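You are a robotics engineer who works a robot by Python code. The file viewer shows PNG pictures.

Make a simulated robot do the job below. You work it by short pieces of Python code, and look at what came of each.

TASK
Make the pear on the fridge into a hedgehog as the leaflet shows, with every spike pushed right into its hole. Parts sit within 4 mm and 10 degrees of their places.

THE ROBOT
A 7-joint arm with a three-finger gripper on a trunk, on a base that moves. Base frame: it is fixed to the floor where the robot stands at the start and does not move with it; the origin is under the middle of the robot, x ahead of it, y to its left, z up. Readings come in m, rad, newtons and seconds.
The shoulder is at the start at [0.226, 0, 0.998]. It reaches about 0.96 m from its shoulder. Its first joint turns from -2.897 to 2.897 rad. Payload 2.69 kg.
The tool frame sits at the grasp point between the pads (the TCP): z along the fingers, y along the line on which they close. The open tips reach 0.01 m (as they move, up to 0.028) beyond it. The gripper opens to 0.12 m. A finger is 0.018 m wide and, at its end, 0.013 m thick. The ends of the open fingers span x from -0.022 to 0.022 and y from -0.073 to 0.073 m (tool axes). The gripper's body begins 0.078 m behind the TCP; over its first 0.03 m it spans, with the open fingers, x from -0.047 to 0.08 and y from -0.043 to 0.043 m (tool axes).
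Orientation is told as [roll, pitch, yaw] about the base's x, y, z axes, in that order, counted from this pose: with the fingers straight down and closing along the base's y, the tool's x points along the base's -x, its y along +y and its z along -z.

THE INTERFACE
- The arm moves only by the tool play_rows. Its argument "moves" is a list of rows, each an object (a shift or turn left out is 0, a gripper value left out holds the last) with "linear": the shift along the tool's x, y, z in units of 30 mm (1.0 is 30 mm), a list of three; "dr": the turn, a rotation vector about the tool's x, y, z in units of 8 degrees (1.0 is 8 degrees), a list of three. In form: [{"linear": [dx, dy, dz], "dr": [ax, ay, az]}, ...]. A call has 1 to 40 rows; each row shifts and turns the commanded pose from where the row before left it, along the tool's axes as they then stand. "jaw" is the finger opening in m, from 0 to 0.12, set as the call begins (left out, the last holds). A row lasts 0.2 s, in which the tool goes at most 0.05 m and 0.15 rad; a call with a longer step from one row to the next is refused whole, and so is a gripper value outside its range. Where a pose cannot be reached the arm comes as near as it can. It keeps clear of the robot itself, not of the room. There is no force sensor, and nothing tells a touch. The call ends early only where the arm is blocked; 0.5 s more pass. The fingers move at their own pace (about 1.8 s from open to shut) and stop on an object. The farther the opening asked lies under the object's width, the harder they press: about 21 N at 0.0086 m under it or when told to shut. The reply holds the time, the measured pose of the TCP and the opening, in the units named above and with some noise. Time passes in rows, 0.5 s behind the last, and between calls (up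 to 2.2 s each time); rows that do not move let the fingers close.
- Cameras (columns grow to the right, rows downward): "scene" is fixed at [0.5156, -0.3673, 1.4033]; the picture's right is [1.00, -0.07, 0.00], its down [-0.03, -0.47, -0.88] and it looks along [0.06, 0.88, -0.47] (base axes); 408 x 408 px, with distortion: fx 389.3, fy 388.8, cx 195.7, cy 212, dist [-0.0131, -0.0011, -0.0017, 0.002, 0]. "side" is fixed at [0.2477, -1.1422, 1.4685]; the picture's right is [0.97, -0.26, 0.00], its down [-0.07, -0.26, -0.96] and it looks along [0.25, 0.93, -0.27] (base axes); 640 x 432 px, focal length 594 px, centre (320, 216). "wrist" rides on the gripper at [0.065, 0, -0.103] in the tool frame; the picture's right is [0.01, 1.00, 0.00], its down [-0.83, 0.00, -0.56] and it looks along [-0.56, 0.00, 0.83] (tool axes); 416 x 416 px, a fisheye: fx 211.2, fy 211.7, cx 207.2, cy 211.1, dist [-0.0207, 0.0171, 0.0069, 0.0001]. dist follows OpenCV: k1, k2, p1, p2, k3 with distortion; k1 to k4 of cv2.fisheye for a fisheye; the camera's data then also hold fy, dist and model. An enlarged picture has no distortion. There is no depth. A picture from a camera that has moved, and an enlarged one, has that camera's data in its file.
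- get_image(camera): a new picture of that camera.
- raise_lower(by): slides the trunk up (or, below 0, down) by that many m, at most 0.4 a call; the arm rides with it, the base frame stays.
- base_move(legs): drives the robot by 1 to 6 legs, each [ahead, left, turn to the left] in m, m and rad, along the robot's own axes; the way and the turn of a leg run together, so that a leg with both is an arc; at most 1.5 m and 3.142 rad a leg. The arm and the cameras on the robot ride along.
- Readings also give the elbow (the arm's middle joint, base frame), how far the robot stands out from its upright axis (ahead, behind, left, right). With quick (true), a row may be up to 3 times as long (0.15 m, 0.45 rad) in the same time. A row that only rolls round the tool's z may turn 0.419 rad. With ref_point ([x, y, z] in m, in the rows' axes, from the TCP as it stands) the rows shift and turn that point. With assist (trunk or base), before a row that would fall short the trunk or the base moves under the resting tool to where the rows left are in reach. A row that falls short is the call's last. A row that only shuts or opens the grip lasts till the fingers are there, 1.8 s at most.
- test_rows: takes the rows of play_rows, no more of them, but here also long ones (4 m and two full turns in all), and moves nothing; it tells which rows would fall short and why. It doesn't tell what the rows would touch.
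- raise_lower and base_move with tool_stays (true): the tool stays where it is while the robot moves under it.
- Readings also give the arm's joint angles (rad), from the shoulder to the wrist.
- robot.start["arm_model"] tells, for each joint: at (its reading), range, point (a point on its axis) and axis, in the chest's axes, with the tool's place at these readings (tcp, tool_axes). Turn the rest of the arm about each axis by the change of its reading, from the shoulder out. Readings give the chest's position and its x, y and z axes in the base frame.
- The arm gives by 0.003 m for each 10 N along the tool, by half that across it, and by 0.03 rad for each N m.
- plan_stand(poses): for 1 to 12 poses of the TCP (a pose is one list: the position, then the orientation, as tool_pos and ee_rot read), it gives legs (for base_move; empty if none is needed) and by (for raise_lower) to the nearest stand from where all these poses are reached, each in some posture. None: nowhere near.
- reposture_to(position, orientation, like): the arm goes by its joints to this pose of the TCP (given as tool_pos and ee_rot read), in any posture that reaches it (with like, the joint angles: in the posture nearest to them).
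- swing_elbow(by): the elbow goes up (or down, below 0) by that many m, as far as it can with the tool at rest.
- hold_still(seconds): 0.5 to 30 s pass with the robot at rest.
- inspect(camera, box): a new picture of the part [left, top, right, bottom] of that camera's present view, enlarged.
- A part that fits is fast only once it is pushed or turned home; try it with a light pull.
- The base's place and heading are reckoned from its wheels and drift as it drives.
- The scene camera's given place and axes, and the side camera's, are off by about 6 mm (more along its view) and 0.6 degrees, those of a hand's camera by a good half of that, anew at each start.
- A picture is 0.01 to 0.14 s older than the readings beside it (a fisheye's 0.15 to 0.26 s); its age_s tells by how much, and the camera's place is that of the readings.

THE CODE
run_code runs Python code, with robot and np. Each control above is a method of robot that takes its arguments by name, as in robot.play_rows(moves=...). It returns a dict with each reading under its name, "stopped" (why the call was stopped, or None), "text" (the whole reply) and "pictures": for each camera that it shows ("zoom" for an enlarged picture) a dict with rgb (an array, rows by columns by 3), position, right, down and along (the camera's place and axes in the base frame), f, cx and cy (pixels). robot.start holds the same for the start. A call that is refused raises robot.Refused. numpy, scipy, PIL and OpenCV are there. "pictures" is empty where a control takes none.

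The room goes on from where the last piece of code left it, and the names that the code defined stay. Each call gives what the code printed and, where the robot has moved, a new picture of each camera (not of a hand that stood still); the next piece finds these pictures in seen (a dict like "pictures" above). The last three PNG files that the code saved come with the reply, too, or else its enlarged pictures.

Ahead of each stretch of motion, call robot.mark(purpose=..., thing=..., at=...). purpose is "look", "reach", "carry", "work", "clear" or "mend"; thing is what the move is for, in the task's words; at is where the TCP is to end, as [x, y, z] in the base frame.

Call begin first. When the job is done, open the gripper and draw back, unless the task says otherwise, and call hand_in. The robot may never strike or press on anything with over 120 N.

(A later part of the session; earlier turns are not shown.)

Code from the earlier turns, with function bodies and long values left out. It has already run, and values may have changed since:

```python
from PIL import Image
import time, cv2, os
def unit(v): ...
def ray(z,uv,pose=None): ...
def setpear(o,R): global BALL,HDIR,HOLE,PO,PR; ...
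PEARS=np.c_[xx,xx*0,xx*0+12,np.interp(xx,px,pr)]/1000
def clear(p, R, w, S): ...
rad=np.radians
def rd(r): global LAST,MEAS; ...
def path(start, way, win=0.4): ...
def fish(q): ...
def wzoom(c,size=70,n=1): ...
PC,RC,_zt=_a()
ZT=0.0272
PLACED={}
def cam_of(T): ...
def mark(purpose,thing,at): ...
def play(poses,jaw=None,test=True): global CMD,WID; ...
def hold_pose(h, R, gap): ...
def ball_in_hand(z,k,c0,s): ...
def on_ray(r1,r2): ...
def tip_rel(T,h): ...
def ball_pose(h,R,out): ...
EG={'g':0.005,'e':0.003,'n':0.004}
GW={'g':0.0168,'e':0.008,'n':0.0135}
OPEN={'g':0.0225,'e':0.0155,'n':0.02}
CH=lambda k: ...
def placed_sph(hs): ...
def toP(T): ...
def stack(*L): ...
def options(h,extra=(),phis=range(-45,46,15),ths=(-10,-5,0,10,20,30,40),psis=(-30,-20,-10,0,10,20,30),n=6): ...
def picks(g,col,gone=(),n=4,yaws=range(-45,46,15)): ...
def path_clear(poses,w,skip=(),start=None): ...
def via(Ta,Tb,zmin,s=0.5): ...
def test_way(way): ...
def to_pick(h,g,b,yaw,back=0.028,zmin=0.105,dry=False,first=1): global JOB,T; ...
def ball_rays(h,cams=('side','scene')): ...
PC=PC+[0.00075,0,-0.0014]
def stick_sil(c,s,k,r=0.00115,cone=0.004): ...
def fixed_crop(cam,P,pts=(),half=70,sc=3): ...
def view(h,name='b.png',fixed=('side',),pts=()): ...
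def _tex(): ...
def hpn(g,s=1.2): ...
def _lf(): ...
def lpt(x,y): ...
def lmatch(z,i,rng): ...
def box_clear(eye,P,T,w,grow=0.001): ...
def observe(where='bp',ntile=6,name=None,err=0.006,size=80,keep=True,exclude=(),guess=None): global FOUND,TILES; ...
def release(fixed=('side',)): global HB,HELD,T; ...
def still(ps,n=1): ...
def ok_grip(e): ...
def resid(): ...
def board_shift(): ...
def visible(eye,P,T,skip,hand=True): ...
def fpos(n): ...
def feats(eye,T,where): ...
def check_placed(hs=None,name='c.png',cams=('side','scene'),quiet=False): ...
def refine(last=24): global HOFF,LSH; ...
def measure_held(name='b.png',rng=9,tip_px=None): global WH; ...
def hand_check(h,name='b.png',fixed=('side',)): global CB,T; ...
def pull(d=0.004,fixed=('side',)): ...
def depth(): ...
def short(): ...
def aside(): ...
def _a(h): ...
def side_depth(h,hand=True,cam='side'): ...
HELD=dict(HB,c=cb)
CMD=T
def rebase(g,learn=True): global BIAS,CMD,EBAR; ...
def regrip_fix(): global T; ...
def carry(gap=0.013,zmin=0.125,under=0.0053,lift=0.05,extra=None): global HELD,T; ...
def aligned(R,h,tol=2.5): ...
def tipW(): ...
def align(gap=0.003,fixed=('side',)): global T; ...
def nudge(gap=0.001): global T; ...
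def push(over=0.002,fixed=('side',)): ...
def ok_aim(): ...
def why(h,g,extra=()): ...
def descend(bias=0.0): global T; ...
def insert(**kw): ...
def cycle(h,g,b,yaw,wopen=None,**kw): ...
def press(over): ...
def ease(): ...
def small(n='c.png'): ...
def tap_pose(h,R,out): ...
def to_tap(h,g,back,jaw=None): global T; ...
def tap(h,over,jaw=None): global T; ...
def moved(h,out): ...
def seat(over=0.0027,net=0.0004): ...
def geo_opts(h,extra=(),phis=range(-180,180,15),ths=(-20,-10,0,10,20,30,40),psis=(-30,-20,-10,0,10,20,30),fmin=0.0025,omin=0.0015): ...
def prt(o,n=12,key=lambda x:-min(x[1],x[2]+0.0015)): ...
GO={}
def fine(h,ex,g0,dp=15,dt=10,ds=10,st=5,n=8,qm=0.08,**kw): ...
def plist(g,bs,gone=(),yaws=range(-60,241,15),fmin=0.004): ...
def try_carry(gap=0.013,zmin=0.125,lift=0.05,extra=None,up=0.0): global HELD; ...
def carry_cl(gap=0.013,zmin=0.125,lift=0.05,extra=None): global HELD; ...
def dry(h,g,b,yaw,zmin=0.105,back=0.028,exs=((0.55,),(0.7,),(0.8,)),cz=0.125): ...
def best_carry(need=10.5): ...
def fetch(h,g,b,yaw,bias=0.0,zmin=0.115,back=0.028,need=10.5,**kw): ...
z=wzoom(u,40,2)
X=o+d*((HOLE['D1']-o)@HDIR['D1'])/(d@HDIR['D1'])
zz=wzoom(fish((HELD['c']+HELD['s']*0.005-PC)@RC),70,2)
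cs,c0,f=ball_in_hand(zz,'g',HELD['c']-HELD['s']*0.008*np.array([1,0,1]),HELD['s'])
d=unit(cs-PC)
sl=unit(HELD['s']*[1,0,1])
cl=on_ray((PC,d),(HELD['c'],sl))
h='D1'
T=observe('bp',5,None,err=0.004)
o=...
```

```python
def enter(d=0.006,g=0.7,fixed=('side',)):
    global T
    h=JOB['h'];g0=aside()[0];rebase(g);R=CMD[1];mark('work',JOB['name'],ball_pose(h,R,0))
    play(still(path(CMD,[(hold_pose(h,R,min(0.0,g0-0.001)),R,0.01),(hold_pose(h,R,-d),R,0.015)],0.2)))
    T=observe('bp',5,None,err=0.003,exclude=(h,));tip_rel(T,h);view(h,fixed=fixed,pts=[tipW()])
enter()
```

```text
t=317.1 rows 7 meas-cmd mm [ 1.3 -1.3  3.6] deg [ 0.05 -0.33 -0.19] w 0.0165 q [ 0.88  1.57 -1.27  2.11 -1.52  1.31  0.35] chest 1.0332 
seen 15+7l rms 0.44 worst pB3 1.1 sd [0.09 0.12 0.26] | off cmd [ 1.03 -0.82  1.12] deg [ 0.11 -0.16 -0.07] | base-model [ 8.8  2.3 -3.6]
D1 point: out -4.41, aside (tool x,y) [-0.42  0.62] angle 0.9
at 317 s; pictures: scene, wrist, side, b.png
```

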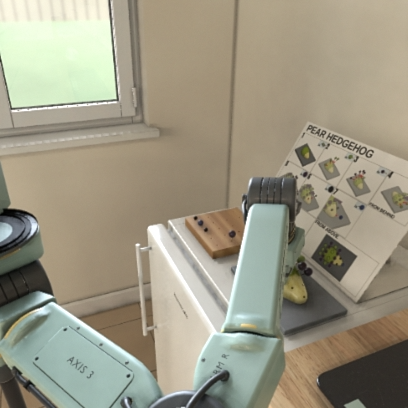

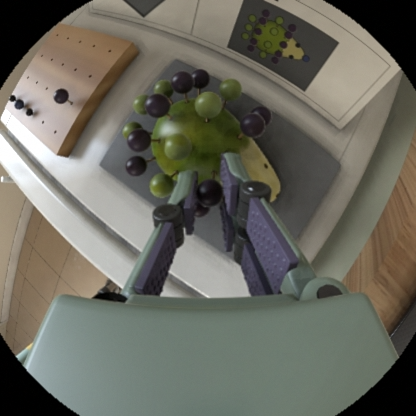

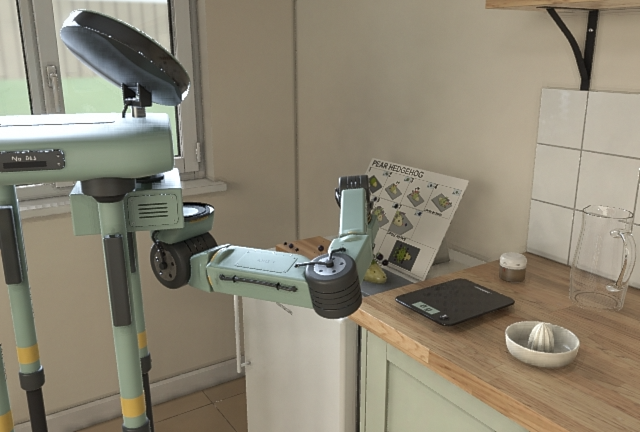

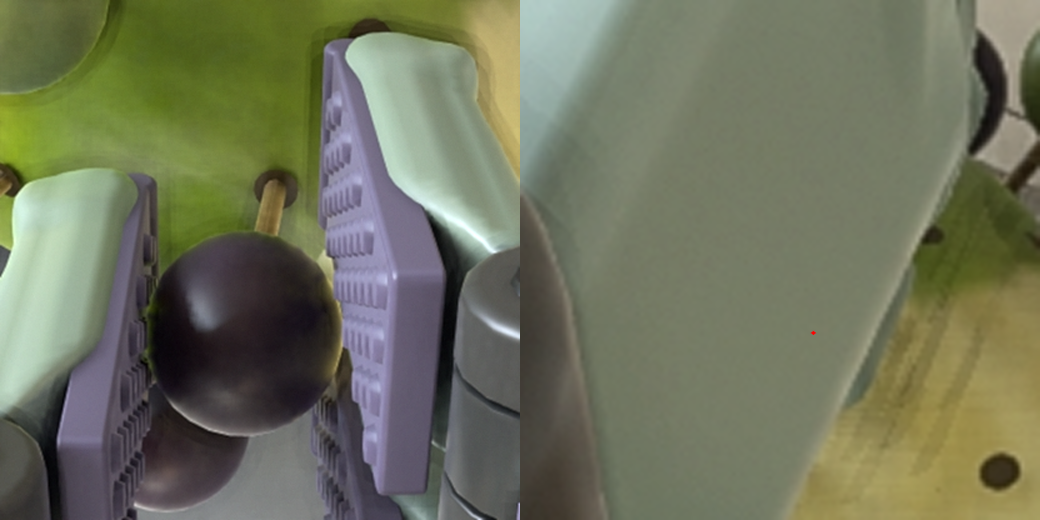

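```python
def home(over=0.0027,net=0.0004,lo=-1.5):
    global CB
    CB=HELD['c'].copy();press(over);assert lo<depth()<1.2,'not home'
    if short()<1.9 or depth()>0.6: press(over+0.0012)
    d0=depth();pull(max(short(),0.8)/1000+net);print('arm short of its aim by %.1f'%short())
    if depth()-d0>0.4: print('pull moved it; pressing again');press(0.003);assert depth()<d0+0.3;ease()
home();release();os.remove('b.png')
```

```text
t=319.0 rows 9 meas-cmd mm [ 0.5 -1.7  5. ] deg [ 0.22 -0.28 -0.16] w 0.0165 q [ 0.87  1.56 -1.29  2.1  -1.54  1.3   0.34] chest 1.0333 
seen 13+10l rms 0.31 worst pB3 0.9 sd [0.1  0.14 0.31] | off cmd [ 1.06 -1.53  2.15] deg [ 0.26 -0.01  0.03] | base-model [ 8.9  3.3 -3.2]
in hand [ 0.08  0.36 12.71] was [ 0.08  0.32 12.62]
D1 berry: out of place 0.02, aside (tool x,y) [0.12 0.33]
arm short of its aim by 2.8
t=320.1 rows 5 meas-cmd mm [-0.1 -0.1  2.5] deg [ 0.02 -0.17 -0.16] w 0.0165 q [ 0.87  1.56 -1.29  2.1  -1.54  1.3   0.34] chest 1.0332 
seen 15+8l rms 0.50 worst E1 1.5 sd [0.09 0.12 0.26] | off cmd [ 0.41  0.15 -0.28] deg [ 0.   -0.2   0.09] | base-model [ 8.7  3.1 -3.3]
in hand [ 0.06  0.36 12.46] was [ 0.08  0.32 12.62]
D1 berry: out of place 0.45, aside (tool x,y) [0.34 0.5 ]
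arm short of its aim by -0.2
pull moved it; pressing again
t=321.4 rows 6 meas-cmd mm [ 0.7 -1.8  5.5] deg [ 0.1  -0.18 -0.13] w 0.0165 q [ 0.87  1.56 -1.29  2.1  -1.54  1.3   0.34] chest 1.0333 
seen 13+10l rms 0.30 worst pB3 0.8 sd [0.1  0.14 0.3 ] | off cmd [ 1.19 -1.69  2.55] deg [0.11 0.02 0.01] | base-model [ 8.8  3.3 -3.2]
in hand [ 0.06  0.35 12.42] was [ 0.08  0.32 12.62]
D1 berry: out of place 0.29, aside (tool x,y) [0.18 0.43]
arm short of its aim by 3.3
t=322.3 rows 4 meas-cmd mm [-0.  -0.5  3.3] deg [ 0.05 -0.33 -0.19] w 0.0165 q [ 0.87  1.56 -1.29  2.1  -1.54  1.3   0.34] chest 1.0331 
t=323.3 rows 3 meas-cmd mm [ 1.1 -1.7  4.2] deg [ 0.05 -0.33 -0.19] w 0.0224 q [ 0.87  1.57 -1.29  2.1  -1.53  1.3   0.34] chest 1.0332 
seen 14+10l rms 0.43 worst E1 1.3 sd [0.09 0.13 0.27] | off cmd [ 0.61 -0.15  1.69] deg [-0.02 -0.16  0.04] | base-model [ 7.8  1.7 -3.7]
hand sprang out 1.03 mm, aside [0.92 0.2 ] | berry if on axis: out of place 0.11, miss 0.27 moved in picture [-0.09 -0.15 -0.05]
at 323 s; pictures: scene, wrist, side, c.png
```

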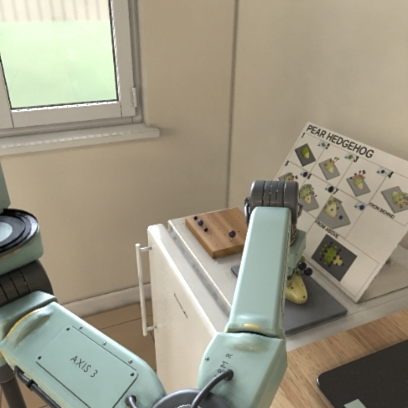

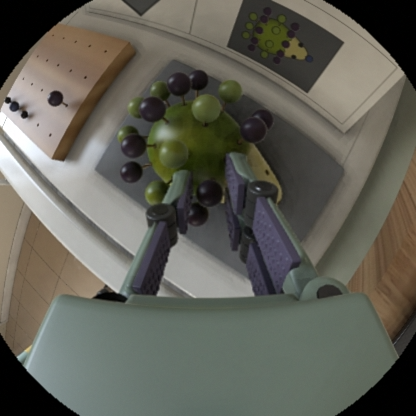

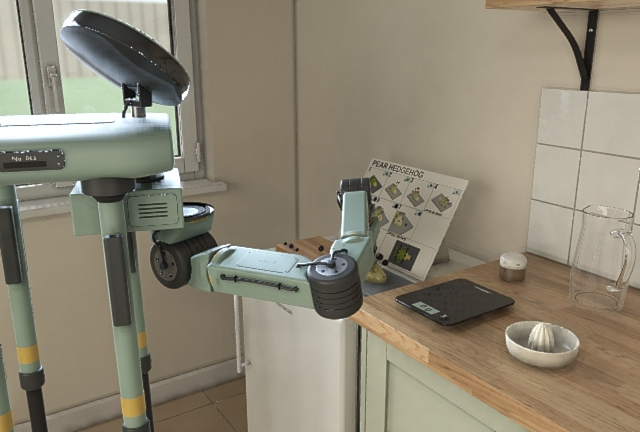

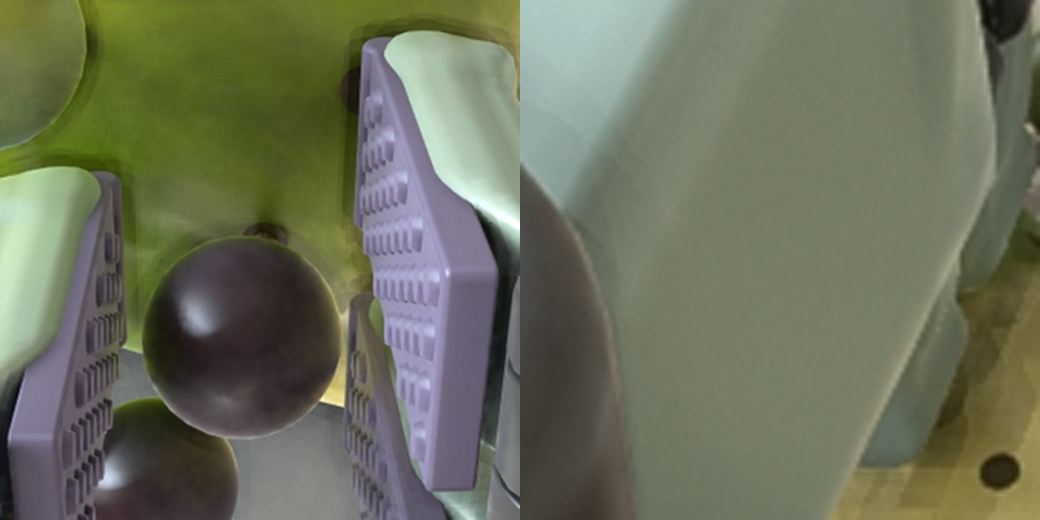

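```python
fine('D2',[],(-150,30,-10),dp=10,dt=5,ds=5,n=6)
dry('D2',(-150,30,-10),'10',208,zmin=0.115,back=0.038,exs=((0.85,),),cz=0.14)
```

```text
D2 [] near (-150, 30, -10)
   (-150, 30, -10) f 4.3 open 3.4 body 24 joint 0.10 tip 22 [ 0.2  2.  -2.1  1.  -0.4  1.8  0.8]
   (-150, 35, -5) f 4.2 open 3.5 body 23 joint 0.09 tip 23 [ 0.2  2.  -2.2  0.9 -0.3  1.9  0.7]
   (-155, 30, -10) f 4.0 open 3.1 body 24 joint 0.10 tip 22 [ 0.2  2.  -2.1  1.  -0.5  1.9  0.7]
   (-160, 30, -5) f 4.0 open 2.9 body 26 joint 0.12 tip 22 [ 0.2  2.  -2.   1.  -0.5  1.8  0.7]
   (-145, 30, -10) f 3.9 open 3.4 body 24 joint 0.13 tip 22 [ 0.2  2.  -2.   1.  -0.5  1.8  0.9]
   (-145, 25, -15) f 3.7 open 3.0 body 24 joint 0.12 tip 21 [ 0.2  2.  -2.   1.  -0.5  1.8  0.9]
D2 (-150, 30, -10) 10 208 clearances [ 4.3  3.4 24.4] [ 9.5 43.9]
way: rows 22 fingers after leaving 14.7 fingers 2.3 body 22.1
  turns 86.0 14.0
  carry (0.85,) (19, np.float64(16.9), np.float64(44.1), np.float64(11.7))
at 323 s; pictures: scene, wrist, side
```

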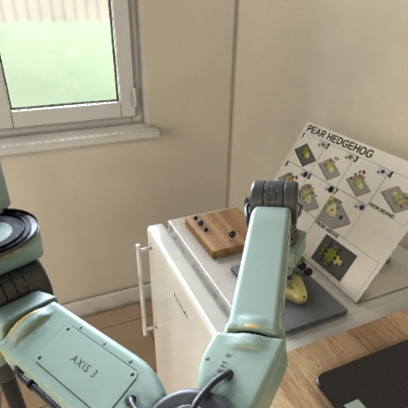

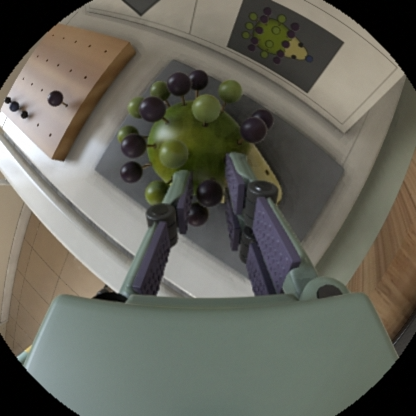

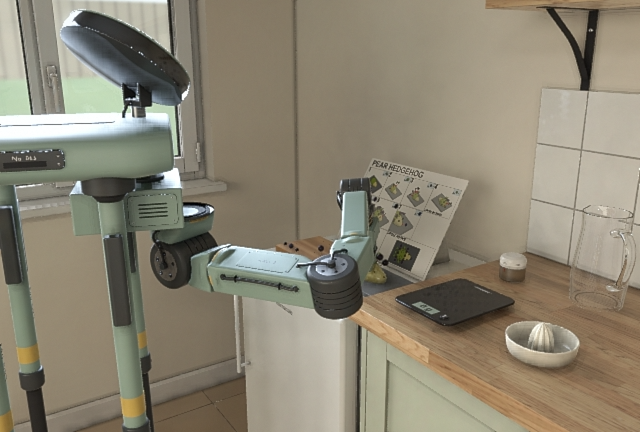

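```python
fetch('D2',(-150,30,-10),'10',208,back=0.038);Image.open('b.png').resize((346,346),Image.LANCZOS).save('a.png');print(LAST['elbow'])
assert HELD['score']>4
align(gap=0.0025);print(aside())
```

```text
way: rows 22 fingers after leaving 14.7 fingers 2.3 body 22.1
carry 0.125 (0.7,) (19, np.float64(16.9), np.float64(44.1), np.float64(10.7))
way: rows 22 fingers after leaving 14.7 fingers 2.3 body 22.1
t=327.8 rows 22 meas-cmd mm [0.7 0.5 3.3] deg [-0.09 -0.22 -0.19] w 0.0224 q [-0.14  1.8  -1.68  0.97 -0.85  1.92  1.36] chest 1.0319 
seen 14+0l rms 1.62 worst g10 2.8 sd [0.1  0.17 0.12] | off cmd [ 1.14  0.68 -0.11] deg [-0.38  0.06 -0.12] | base-model [ 8.6  3.1 -2.6]
side off nominal: A1 [ 0.  -0.2] A0 [-0.  -0.1] A2 [-0.1 -0. ] A3 [-0.1 -0.1] B4 [0.1 0.2] B3 [ 0.2 -0.1] B0 [0.1 0.2] B1 [ 0.2 -0.1] D4 [0.  0.2] D0 [0.2 0.2] D1 [0.2 0. ]
scene off nominal: A1 [ 0.2 -0.1] A0 [-0.  0.] A3 [-0.1  0.1] B4 [0.2 0.3] B3 [0.2 0.1] B2 [ 0.2 -0.1] B0 [0.1 0.5] C0 [-0.   0.3] C1 [-0.1  0. ] D4 [0.1 0.3] D0 [-0.   0.3] D1 [0.2 0.2]
t=329.7 rows 9 meas-cmd mm [0.1 1.2 3.8] deg [ 0.1  -0.25 -0.13] w 0.0224 q [-0.11  1.78 -1.69  1.04 -0.85  1.88  1.38] chest 1.0319 
seen 7+0l rms 0.20 worst h20 0.3 sd [0.16 0.11 0.22] | off cmd [-0.31  0.56  0.16] deg [ 0.22 -0.39 -0.65] | base-model [ 9.9  2.7 -2.5]
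berry in hand [-0.17  0.88 22.6 ]
way: fingers 17.0 body 44.1 spike 10.5
t=334.1 rows 19 meas-cmd mm [-0.4  1.2  3.8] deg [ 0.09 -0.3   0.17] w 0.0168 q [ 0.27  1.85 -1.67  0.98 -0.77  1.99  0.98] chest 1.0344 
held: berry [-0.82  0.42 21.87] by grip [-1.   0.4 22.2] by size [-0.2  0.4 20.6] w 0.0168 stick turned deg [-5.   2.4] score 9.0
seen 16+0l rms 0.38 worst pB1 0.7 sd [0.23 0.11 0.19] | off cmd [-1.05  2.23 -0.14] deg [ 0.1  -0.23  0.26] | base-model [ 8.4  1.8 -2.2]
D2 point: out 13.72, aside (tool x,y) [-1.39 -0.56] angle 5.5
[0.625, 0.0271, 1.1297]
t=336.2 rows 10 meas-cmd mm [1.3 0.3 4.3] deg [-0.16 -0.01  0.36] w 0.0168 q [ 0.34  1.86 -1.66  1.1  -0.79  1.89  1.  ] chest 1.0344 
seen 15+0l rms 0.35 worst pA2 0.7 sd [0.21 0.1  0.19] | off cmd [0.57 1.19 1.04] deg [-0.21 -0.01  0.33] | base-model [ 8.4  1.7 -2.8]
D2 point: out 3.65, aside (tool x,y) [ 0.96 -0.21] angle 1.3
(np.float64(0.003647253042222811), np.float64(0.0010890146931501054))
at 336 s; pictures: scene, wrist, side, a.png, b.png
```

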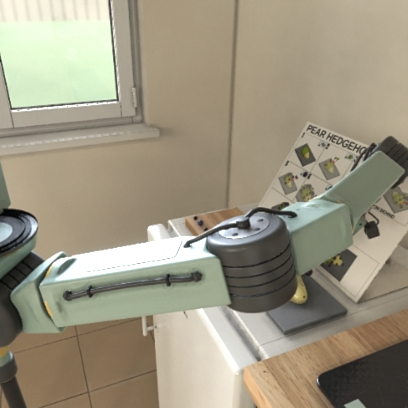

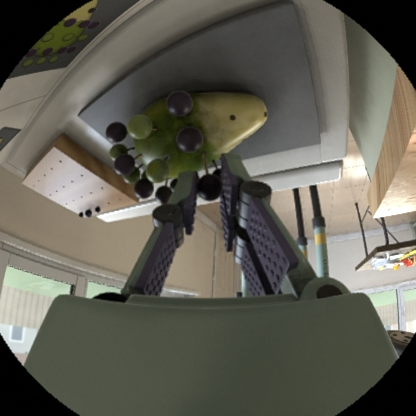

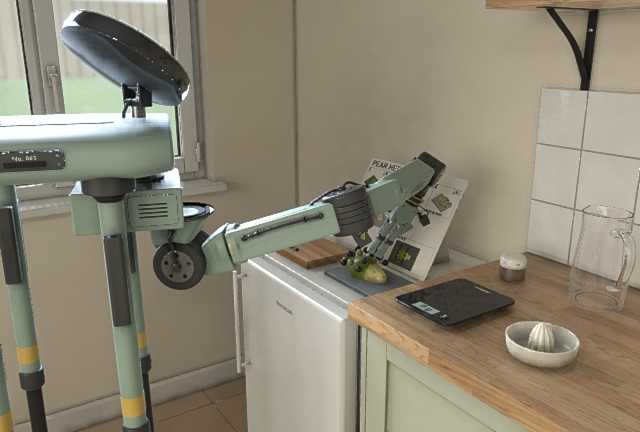

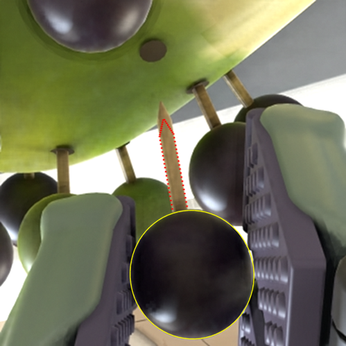

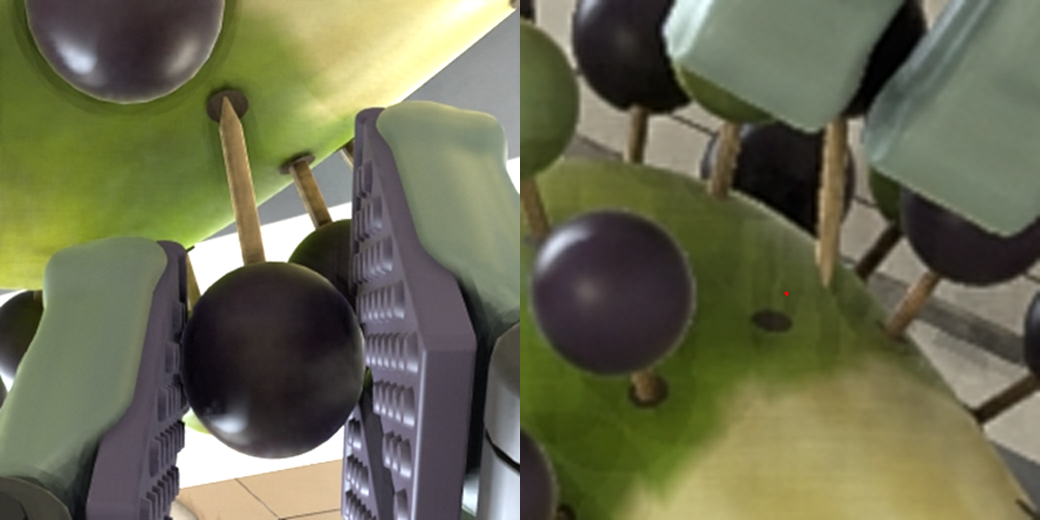

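```python
s_old=HELD['s'].copy();a_=unit(np.cross([0,1,0],HELD['s0']));s0=HELD['s0'].copy()
HELD['s0']=unit(s0+a_*rad(3.5));measure_held(rng=4);print(HELD['s'],s0,s_old);tip_rel(T,'D2');view('D2','c.png',pts=[tipW()])
```

```text
held: berry [-0.55  0.45 21.64] by grip [-0.9  0.5 22.2] by size [ 0.7  0.4 19.2] w 0.0168 stick turned deg [-1.3  1.4] score 8.5
[ 0.5064 -0.1488  0.8493] [ 0.471  -0.1733  0.8649] [ 0.396  -0.1314  0.9088]
D2 point: out 3.93, aside (tool x,y) [ 5.03 -0.8 ] angle 6.1
at 336 s; pictures: b.png, c.png
```

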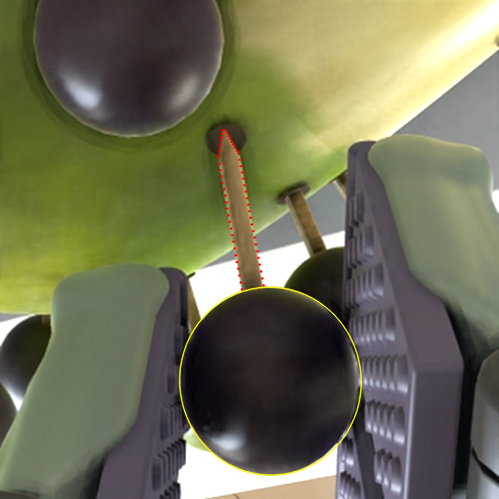

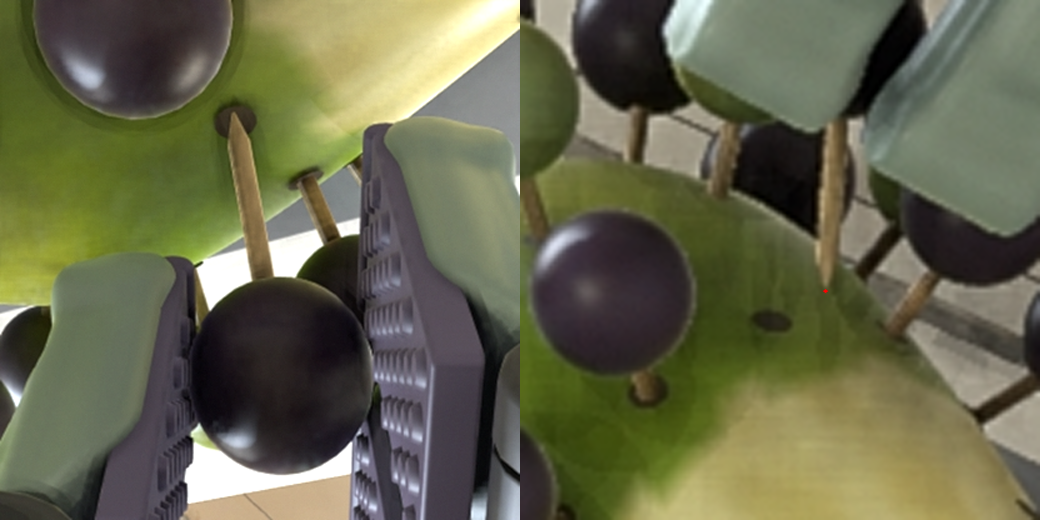

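```python
align(gap=0.0025);print(aside())
```

```text
t=338.1 rows 9 meas-cmd mm [ 1.4 -1.3  2.7] deg [ 0.32 -0.11  0.03] w 0.0168 q [ 0.29  1.83 -1.67  1.01 -0.76  1.97  0.97] chest 1.0344 
seen 14+0l rms 0.51 worst E1 1.2 sd [0.23 0.12 0.2 ] | off cmd [ 0.64  1.3  -0.09] deg [ 0.27 -0.18  0.1 ] | base-model [ 7.   1.2 -3.4]
D2 point: out 2.57, aside (tool x,y) [1.4 0. ] angle 1.3
(np.float64(0.0025718352584868766), np.float64(0.0016050588273556615))
at 338 s; pictures: scene, wrist, side, b.png
```

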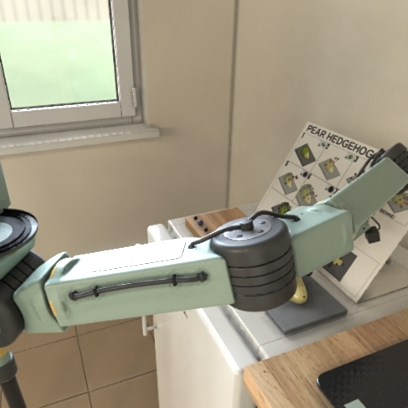

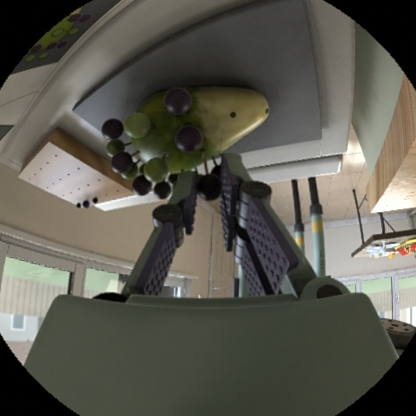

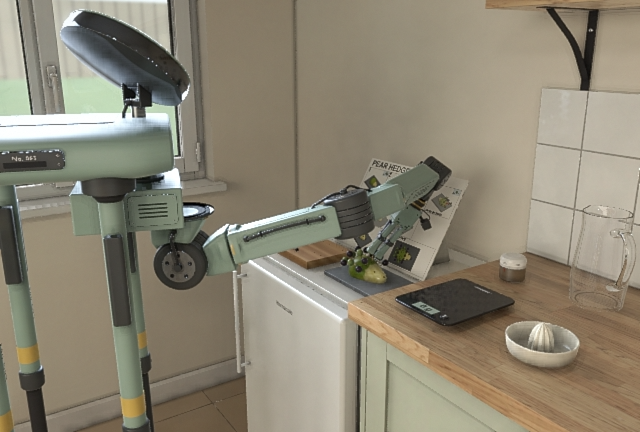

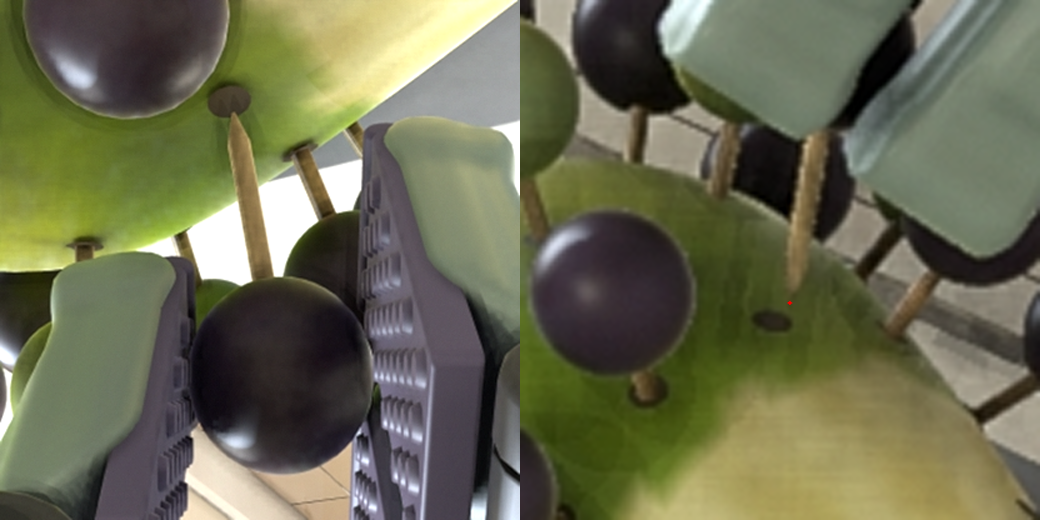

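```python
nudge(0.0008);view('D2',pts=[tipW()]);print(aside())
```

```text
t=339.2 rows 5 meas-cmd mm [ 1.  -2.9  1.5] deg [ 0.18 -0.02 -0.02] w 0.0168 q [ 0.3   1.83 -1.67  1.02 -0.76  1.96  0.97] chest 1.0344 
seen 14+0l rms 0.54 worst E1 1.1 sd [0.23 0.12 0.2 ] | off cmd [ 0.46  0.04 -1.04] deg [ 0.14 -0.09  0.07] | base-model [ 6.6  1.3 -3.6]
D2 point: out -0.10, aside (tool x,y) [0.42 0.6 ] angle 1.3
(np.float64(-9.793109450859828e-05), np.float64(0.0007407804260428833))
at 339 s; pictures: scene, wrist, side, b.png
```

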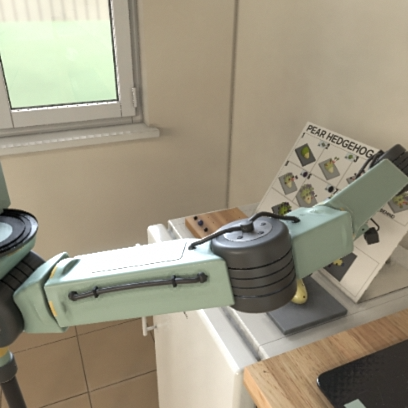

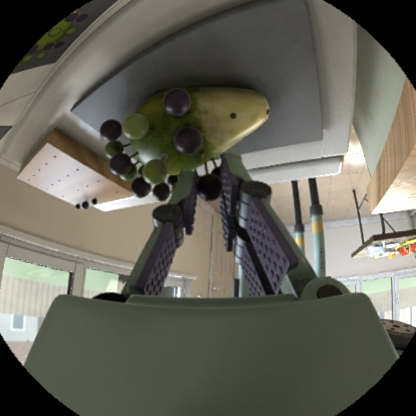

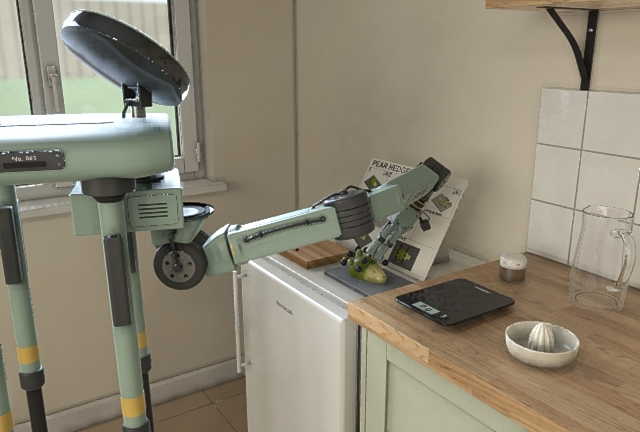

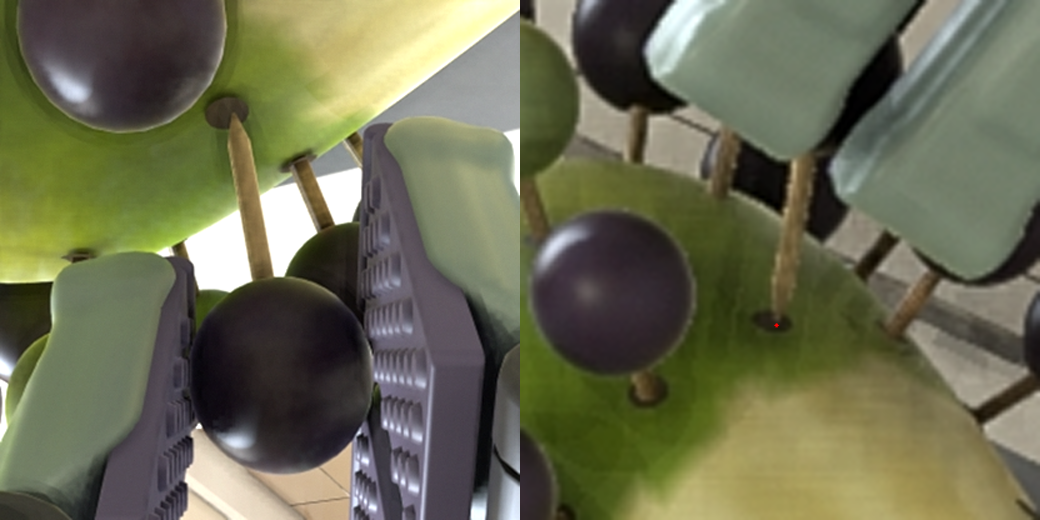

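```python
enter(0.0065)
```

```text
t=340.7 rows 7 meas-cmd mm [ 0.5 -2.   2.9] deg [-0.05 -0.06 -0.06] w 0.0168 q [ 0.29  1.82 -1.67  1.03 -0.77  1.95  0.97] chest 1.0345 
seen 14+0l rms 0.51 worst E1 1.0 sd [0.21 0.1  0.19] | off cmd [0.09 0.1  0.78] deg [-0.05 -0.11  0.07] | base-model [ 7.3  1.7 -4. ]
D2 point: out -5.72, aside (tool x,y) [ 0.03 -0.06] angle 1.2
at 341 s; pictures: scene, wrist, side, b.png
```

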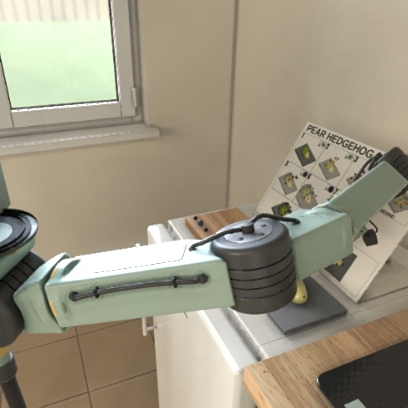

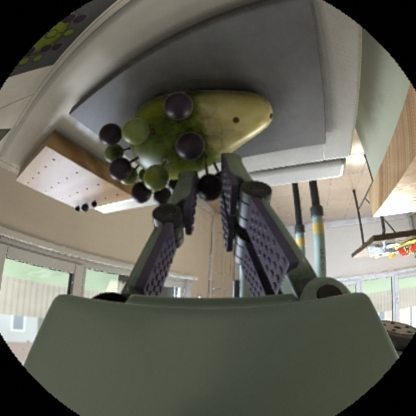

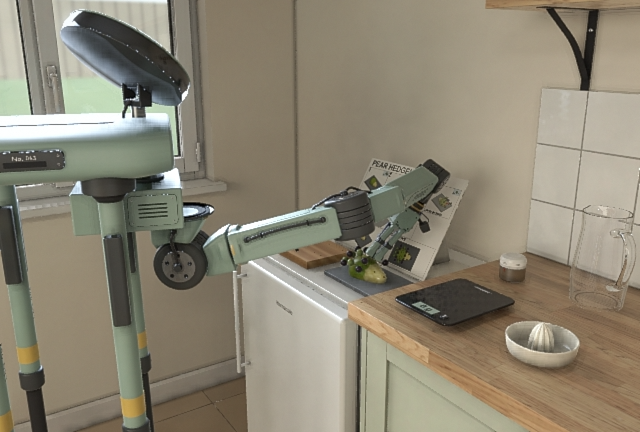

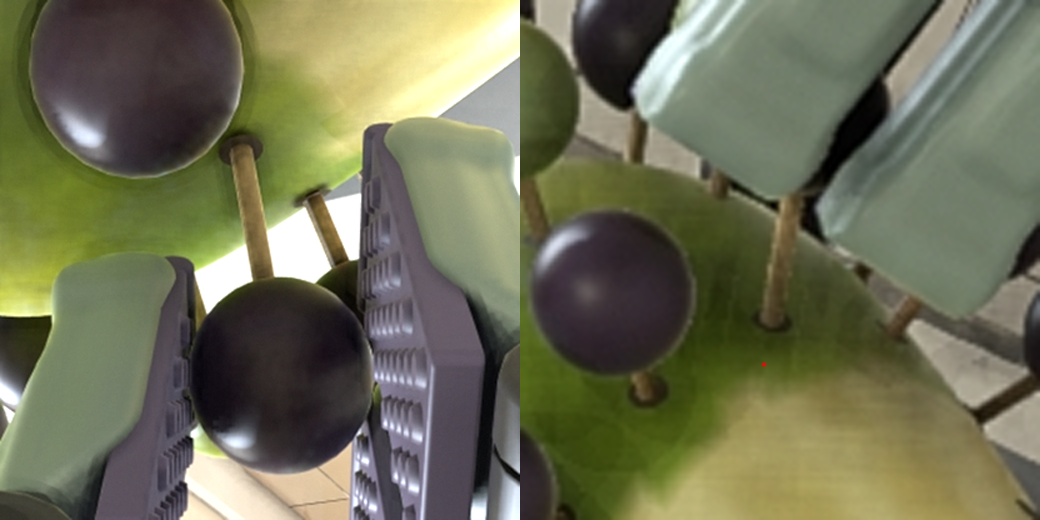

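```python
JOB['open']=0.0215;home();release();os.remove('b.png')
```

```text
t=342.4 rows 8 meas-cmd mm [ 0.2 -2.   5.2] deg [ 0.01  0.07 -0.11] w 0.0168 q [ 0.29  1.81 -1.68  1.04 -0.77  1.94  0.98] chest 1.0345 
seen 13+0l rms 0.50 worst E1 1.1 sd [0.21 0.1  0.19] | off cmd [ 0.5  -0.02  2.45] deg [ 0.05 -0.01  0.01] | base-model [ 7.1  2.4 -3.4]
in hand [-0.57  0.5  21.6 ] was [-0.55  0.45 21.64]
D2 berry: out of place -0.15, aside (tool x,y) [-0.66 -0.  ]
arm short of its aim by 2.5
t=343.5 rows 5 meas-cmd mm [-0.5 -2.   2.4] deg [-0.04 -0.16  0.06] w 0.0168 q [ 0.3   1.81 -1.68  1.04 -0.77  1.94  0.98] chest 1.0344 
seen 13+0l rms 0.51 worst E1 1.2 sd [0.21 0.1  0.19] | off cmd [-0.2   0.06 -0.29] deg [ 0.03 -0.14  0.04] | base-model [ 7.1  2.4 -3.5]
in hand [-0.56  0.5  21.6 ] was [-0.55  0.45 21.64]
D2 berry: out of place -0.08, aside (tool x,y) [-0.63 -0.07]
arm short of its aim by -0.3
t=344.5 rows 3 meas-cmd mm [ 0.5 -1.9  4.3] deg [ 0.21 -0.17 -0.01] w 0.0218 q [ 0.29  1.81 -1.68  1.04 -0.77  1.94  0.98] chest 1.0344 
seen 11+0l rms 0.35 worst E1 0.6 sd [0.22 0.09 0.2 ] | off cmd [-1.19  0.53  0.99] deg [ 0.06 -0.12  0.06] | base-model [ 7.3  0.4 -2.9]
hand sprang out 1.01 mm, aside [-0.24 -1.32] | berry if on axis: out of place 0.19, miss 0.05 moved in picture [0.18 0.18 0.08]
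at 345 s; pictures: scene, wrist, side, c.png
```

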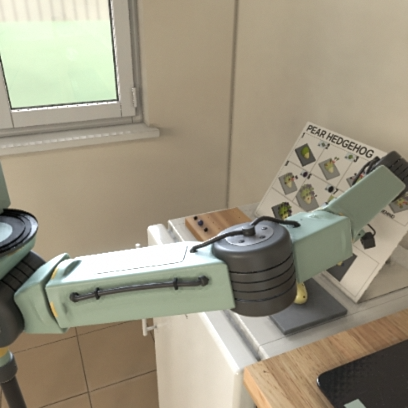

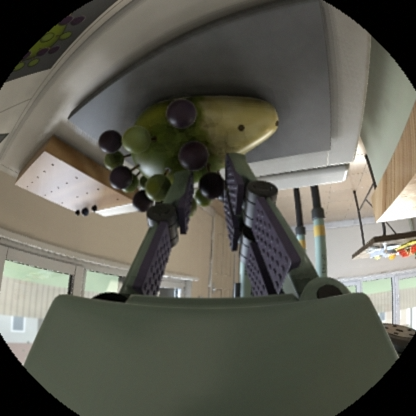

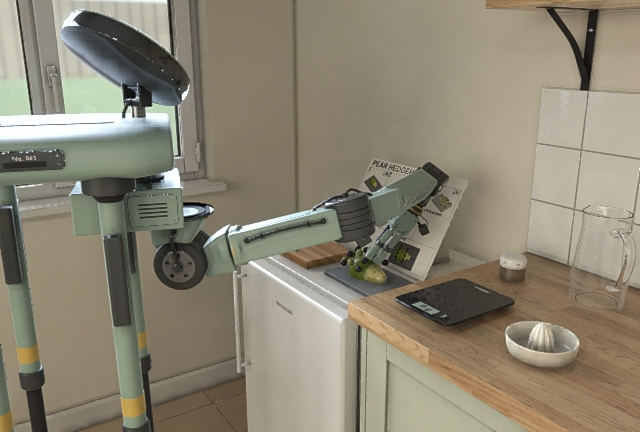

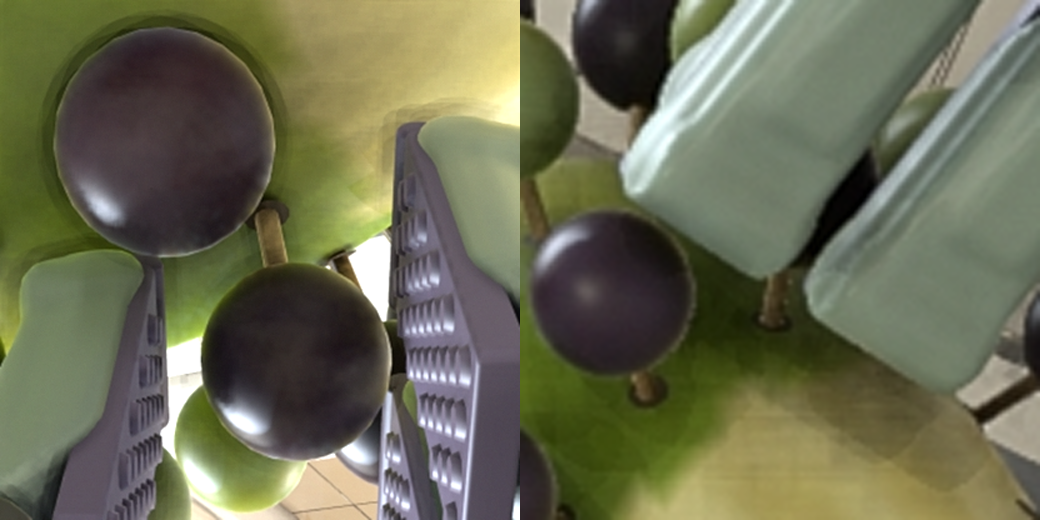

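```python
EG.update(e=0.0035,n=0.0042);GW.update(e=0.0105,n=0.0136);OPEN.update(e=0.0165,n=0.020)
CH=lambda k:np.array([{'e':0.0063}.get(k,0),{'g':0.0004,'e':0.0,'n':0.0006}[k],ZT-EG[k]])
LS=[17.9,6.0,8.4];setpear(PO,PR)
for h,ex in [('E1',[]),('E0',['E1']),('N',['E0','E1'])]:
    o=geo_opts(h,ex,phis=range(-180,180,15),ths=(0,4) if h!='N' else (0,4,8),psis=(-4,0,4) if h!='N' else (-8,0,8),fmin=0.0,omin=0.0);GO[h]=o
    o=[x for x in o if x[3]>0.015 and x[4]>0.06 and x[6][5]>0.45]
    print(h,len(o));prt([x for x in o if x[0][2]==0 or h=='N'],22,key=lambda x:-min(x[1],x[2]))
```

```text
E1 31
   (15, 4, 0) f 1.1 open 2.0 body 19 joint 0.12 tip 7 [ 0.2  1.9 -2.1  0.9 -0.5  1.8 -2.6]
   (30, 4, 0) f 0.6 open 0.9 body 18 joint 0.11 tip 7 [ 0.2  2.  -2.2  0.9 -0.4  1.8 -2.4]
   (-30, 4, 0) f 0.5 open 0.5 body 21 joint 0.12 tip 7 [ 0.2  2.  -2.2  0.9 -0.4  1.8  2.8]
   (0, 4, 0) f 1.5 open 0.4 body 20 joint 0.08 tip 7 [ 0.3  1.9 -1.9  0.9 -0.6  1.8 -2.8]
   (60, 4, 0) f 0.4 open 1.4 body 19 joint 0.07 tip 7 [ 0.1  2.  -2.3  0.9 -0.4  1.8 -1.9]
E0 100
   (105, 0, 0) f 2.4 open 3.8 body 26 joint 0.35 tip 4 [ 1.1  1.7 -1.5  2.2 -1.6  0.9 -0.4]
   (120, 0, 0) f 2.2 open 3.4 body 26 joint 0.35 tip 4 [ 1.1  1.7 -1.5  2.2 -1.6  0.9 -0.2]
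   (90, 0, 0) f 2.2 open 3.7 body 24 joint 0.36 tip 4 [ 1.1  1.7 -1.5  2.2 -1.6  0.9 -0.7]
   (105, 4, 0) f 2.2 open 3.7 body 24 joint 0.35 tip 7 [ 1.   1.7 -1.5  2.2 -1.6  1.  -0.4]
   (120, 4, 0) f 2.1 open 3.3 body 25 joint 0.36 tip 7 [ 1.   1.7 -1.5  2.2 -1.6  1.  -0.1]
   (135, 0, 0) f 2.0 open 3.1 body 24 joint 0.34 tip 4 [ 1.1  1.7 -1.5  2.2 -1.6  0.9  0.1]
   (-135, 4, 0) f 2.1 open 2.0 body 21 joint 0.38 tip 7 [ 1.   1.7 -1.5  2.2 -1.4  0.9  1.6]
   (-120, 4, 0) f 1.9 open 2.4 body 23 joint 0.38 tip 7 [ 1.1  1.7 -1.5  2.2 -1.5  0.9  1.8]
   (150, 0, 0) f 1.9 open 2.9 body 21 joint 0.34 tip 4 [ 1.1  1.8 -1.5  2.2 -1.5  0.8  0.4]
   (135, 4, 0) f 1.9 open 2.9 body 22 joint 0.37 tip 7 [ 1.   1.7 -1.5  2.2 -1.5  1.   0.1]
   (-165, 4, 0) f 1.8 open 2.8 body 19 joint 0.39 tip 7 [ 1.   1.7 -1.5  2.2 -1.5  0.9  1.1]
   (150, 4, 0) f 1.7 open 2.7 body 19 joint 0.38 tip 7 [ 1.   1.7 -1.5  2.2 -1.5  1.   0.4]
   (75, 0, 0) f 1.6 open 2.8 body 22 joint 0.36 tip 4 [ 1.1  1.7 -1.5  2.2 -1.5  0.9 -1. ]
   (-120, 0, 0) f 1.5 open 2.1 body 21 joint 0.34 tip 4 [ 1.1  1.8 -1.5  2.2 -1.5  0.8  2. ]
   (60, 0, 0) f 1.5 open 2.5 body 21 joint 0.37 tip 4 [ 1.1  1.7 -1.5  2.2 -1.5  0.9 -1.2]
   (165, 0, 0) f 1.5 open 2.4 body 19 joint 0.33 tip 4 [ 1.1  1.8 -1.5  2.2 -1.5  0.8  0.6]
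   (-180, 0, 0) f 1.5 open 2.4 body 19 joint 0.33 tip 4 [ 1.1  1.8 -1.5  2.2 -1.5  0.8  0.9]
   (0, 0, 0) f 1.5 open 2.4 body 19 joint 0.37 tip 4 [ 1.   1.7 -1.5  2.2 -1.5  0.9 -2.3]
   (-180, 4, 0) f 1.5 open 2.4 body 19 joint 0.39 tip 7 [ 1.   1.7 -1.5  2.2 -1.5  1.   0.8]
   (15, 0, 0) f 1.4 open 2.3 body 19 joint 0.37 tip 4 [ 1.   1.7 -1.5  2.2 -1.5  0.9 -2. ]
   (-165, 0, 0) f 1.4 open 2.3 body 19 joint 0.33 tip 4 [ 1.1  1.8 -1.5  2.2 -1.5  0.8  1.2]
   (165, 4, 0) f 1.3 open 2.2 body 18 joint 0.38 tip 7 [ 1.   1.7 -1.5  2.2 -1.5  1.   0.6]
N 18
   (105, 8, 0) f 4.4 open 5.1 body 17 joint 0.53 tip 6 [ 0.8  1.6 -1.5  1.5 -0.8  1.4 -1. ]
   (90, 8, 0) f 4.4 open 5.9 body 19 joint 0.55 tip 6 [ 0.8  1.5 -1.5  1.5 -0.8  1.4 -1.3]
   (75, 8, 0) f 4.4 open 5.8 body 16 joint 0.57 tip 6 [ 0.9  1.5 -1.5  1.5 -0.8  1.4 -1.5]
   (0, 0, 8) f 4.0 open 5.3 body 17 joint 0.20 tip 2 [ 0.8  1.5 -1.4  1.5 -0.9  1.4 -2.8]
   (-180, 0, -8) f 3.8 open 5.2 body 18 joint 0.55 tip 2 [ 0.8  1.5 -1.5  1.5 -0.8  1.4  0.3]
   (-180, 4, -8) f 3.7 open 5.2 body 18 joint 0.51 tip 5 [ 0.8  1.6 -1.5  1.4 -0.7  1.4  0.3]
   (0, 4, 8) f 3.7 open 5.0 body 17 joint 0.23 tip 4 [ 0.9  1.5 -1.4  1.6 -0.9  1.4 -2.8]
   (90, 8, -8) f 3.6 open 5.1 body 17 joint 0.63 tip 6 [ 0.9  1.5 -1.4  1.7 -0.9  1.3 -1.2]
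   (105, 8, -8) f 3.6 open 4.9 body 21 joint 0.61 tip 6 [ 0.9  1.5 -1.4  1.6 -0.9  1.3 -0.9]
   (120, 8, -8) f 3.6 open 4.9 body 19 joint 0.59 tip 6 [ 0.9  1.5 -1.4  1.6 -0.9  1.4 -0.6]
   (-180, 8, -8) f 3.5 open 5.0 body 18 joint 0.47 tip 6 [ 0.7  1.6 -1.6  1.4 -0.7  1.5  0.2]
   (150, 8, -8) f 3.5 open 4.3 body 15 joint 0.52 tip 6 [ 0.8  1.6 -1.5  1.5 -0.8  1.4 -0.2]
   (165, 8, -8) f 3.5 open 5.0 body 15 joint 0.49 tip 6 [ 0.8  1.6 -1.6  1.4 -0.7  1.5 -0. ]
   (0, 8, 8) f 3.4 open 3.8 body 17 joint 0.26 tip 6 [ 0.9  1.5 -1.4  1.7 -0.9  1.3 -2.7]
   (60, 8, 8) f 3.3 open 4.7 body 20 joint 0.52 tip 6 [ 0.8  1.6 -1.5  1.5 -0.8  1.4 -1.8]
   (75, 8, 8) f 2.9 open 3.0 body 20 joint 0.49 tip 6 [ 0.8  1.6 -1.6  1.4 -0.7  1.5 -1.6]
   (90, 8, 8) f 2.6 open 3.6 body 17 joint 0.47 tip 6 [ 0.7  1.6 -1.6  1.4 -0.7  1.5 -1.4]
   (135, 8, -8) f 0.6 open 0.6 body 16 joint 0.54 tip 6 [ 0.8  1.5 -1.4  1.5 -0.9  1.4 -0.4]
at 345 s; pictures: none, as the robot has not moved
```

```python
o=geo_opts('E1',[],phis=range(-180,180,15),ths=(0,4,7),psis=(-6,-3,0,3,6),fmin=0.0005,omin=0.0005)
prt([x for x in o if x[4]>0.02],30,key=lambda x:-min(x[1],x[2])-0.01*min(x[4],0.12))
```

```text
(90, 0, -3) f 2.2 open 3.6 body 24 joint 0.12 tip 4 [ 0.2  1.9 -2.1  0.9 -0.4  1.8 -1.3]
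   (15, 4, -3) f 2.0 open 3.0 body 21 joint 0.15 tip 7 [ 0.3  1.9 -2.1  0.9 -0.5  1.8 -2.6]
   (105, 0, -3) f 2.1 open 3.3 body 26 joint 0.12 tip 4 [ 0.2  2.  -2.1  0.9 -0.5  1.8 -1.1]
   (-105, 0, 6) f 2.0 open 3.0 body 24 joint 0.17 tip 5 [ 0.3  1.9 -2.   1.  -0.5  1.8  1.6]
   (75, 0, -6) f 2.0 open 3.2 body 24 joint 0.17 tip 5 [ 0.3  1.9 -2.   1.  -0.5  1.8 -1.5]
   (-120, 0, 6) f 2.0 open 3.0 body 23 joint 0.17 tip 5 [ 0.3  1.9 -2.   1.  -0.5  1.8  1.4]
   (60, 0, -6) f 2.0 open 3.0 body 23 joint 0.16 tip 5 [ 0.3  1.9 -2.1  1.  -0.5  1.8 -1.8]
   (-120, 0, 3) f 2.0 open 3.0 body 23 joint 0.12 tip 4 [ 0.2  2.  -2.1  0.9 -0.4  1.8  1.3]
   (90, 0, -6) f 1.9 open 3.1 body 24 joint 0.17 tip 5 [ 0.3  1.9 -2.   1.  -0.6  1.8 -1.3]
   (30, 4, -6) f 1.9 open 2.0 body 22 joint 0.19 tip 7 [ 0.3  1.9 -2.   1.  -0.5  1.8 -2.3]
   (-105, 0, 3) f 1.8 open 3.0 body 24 joint 0.12 tip 4 [ 0.2  2.  -2.1  0.9 -0.4  1.8  1.6]
   (120, 0, -3) f 1.9 open 3.0 body 28 joint 0.11 tip 4 [ 0.2  2.  -2.2  0.9 -0.4  1.8 -0.8]
   (105, 0, -6) f 1.8 open 2.9 body 26 joint 0.17 tip 5 [ 0.3  1.9 -2.   1.  -0.6  1.8 -1. ]
   (60, 0, -3) f 2.0 open 3.0 body 22 joint 0.10 tip 4 [ 0.2  2.  -2.2  0.9 -0.4  1.8 -1.9]
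   (30, 7, -6) f 1.7 open 2.0 body 21 joint 0.21 tip 8 [ 0.4  1.9 -1.8  1.1 -0.7  1.7 -2.2]
   (75, 0, -3) f 1.8 open 3.0 body 23 joint 0.11 tip 4 [ 0.2  2.  -2.2  0.9 -0.4  1.8 -1.6]
   (-165, 0, 3) f 2.2 open 3.2 body 18 joint 0.07 tip 4 [ 0.2  2.  -2.3  0.9 -0.3  1.8  0.4]
   (15, 7, -3) f 1.7 open 2.6 body 21 joint 0.19 tip 8 [ 0.3  1.9 -1.9  1.  -0.6  1.8 -2.5]
   (105, 4, -6) f 1.6 open 2.7 body 23 joint 0.14 tip 7 [ 0.2  2.  -2.1  1.  -0.6  1.8 -1. ]
   (120, 0, -6) f 1.6 open 2.6 body 26 joint 0.15 tip 5 [ 0.3  2.  -2.   1.  -0.5  1.8 -0.8]
   (-135, 0, 6) f 1.7 open 1.6 body 23 joint 0.16 tip 5 [ 0.3  1.9 -2.1  1.  -0.4  1.8  1.1]
   (-105, 4, 3) f 1.8 open 2.8 body 26 joint 0.09 tip 7 [ 0.2  2.  -2.2  0.9 -0.3  1.8  1.5]
   (30, 4, -3) f 1.6 open 1.5 body 20 joint 0.15 tip 7 [ 0.3  1.9 -2.1  0.9 -0.5  1.8 -2.3]
   (135, 0, -3) f 1.7 open 2.7 body 24 joint 0.10 tip 4 [ 0.2  2.  -2.2  0.9 -0.4  1.8 -0.6]
   (105, 7, -6) f 1.5 open 2.6 body 22 joint 0.13 tip 8 [ 0.2  2.  -2.1  1.  -0.6  1.8 -1.1]
   (105, 4, -3) f 1.9 open 3.1 body 24 joint 0.08 tip 7 [ 0.1  2.  -2.3  0.9 -0.4  1.8 -1.1]
   (-150, 0, 6) f 1.5 open 2.1 body 23 joint 0.14 tip 5 [ 0.3  2.  -2.1  1.  -0.4  1.8  0.8]
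   (15, 4, -6) f 1.5 open 2.4 body 23 joint 0.17 tip 7 [ 0.3  1.9 -2.1  1.  -0.4  1.8 -2.6]
   (-180, 0, 3) f 2.2 open 3.2 body 20 joint 0.05 tip 4 [ 0.2  2.  -2.4  0.9 -0.2  1.8  0.1]
   (15, 7, -6) f 1.5 open 2.4 body 22 joint 0.22 tip 8 [ 0.3  1.9 -1.9  1.  -0.6  1.7 -2.5]
at 345 s; pictures: none, as the robot has not moved
```

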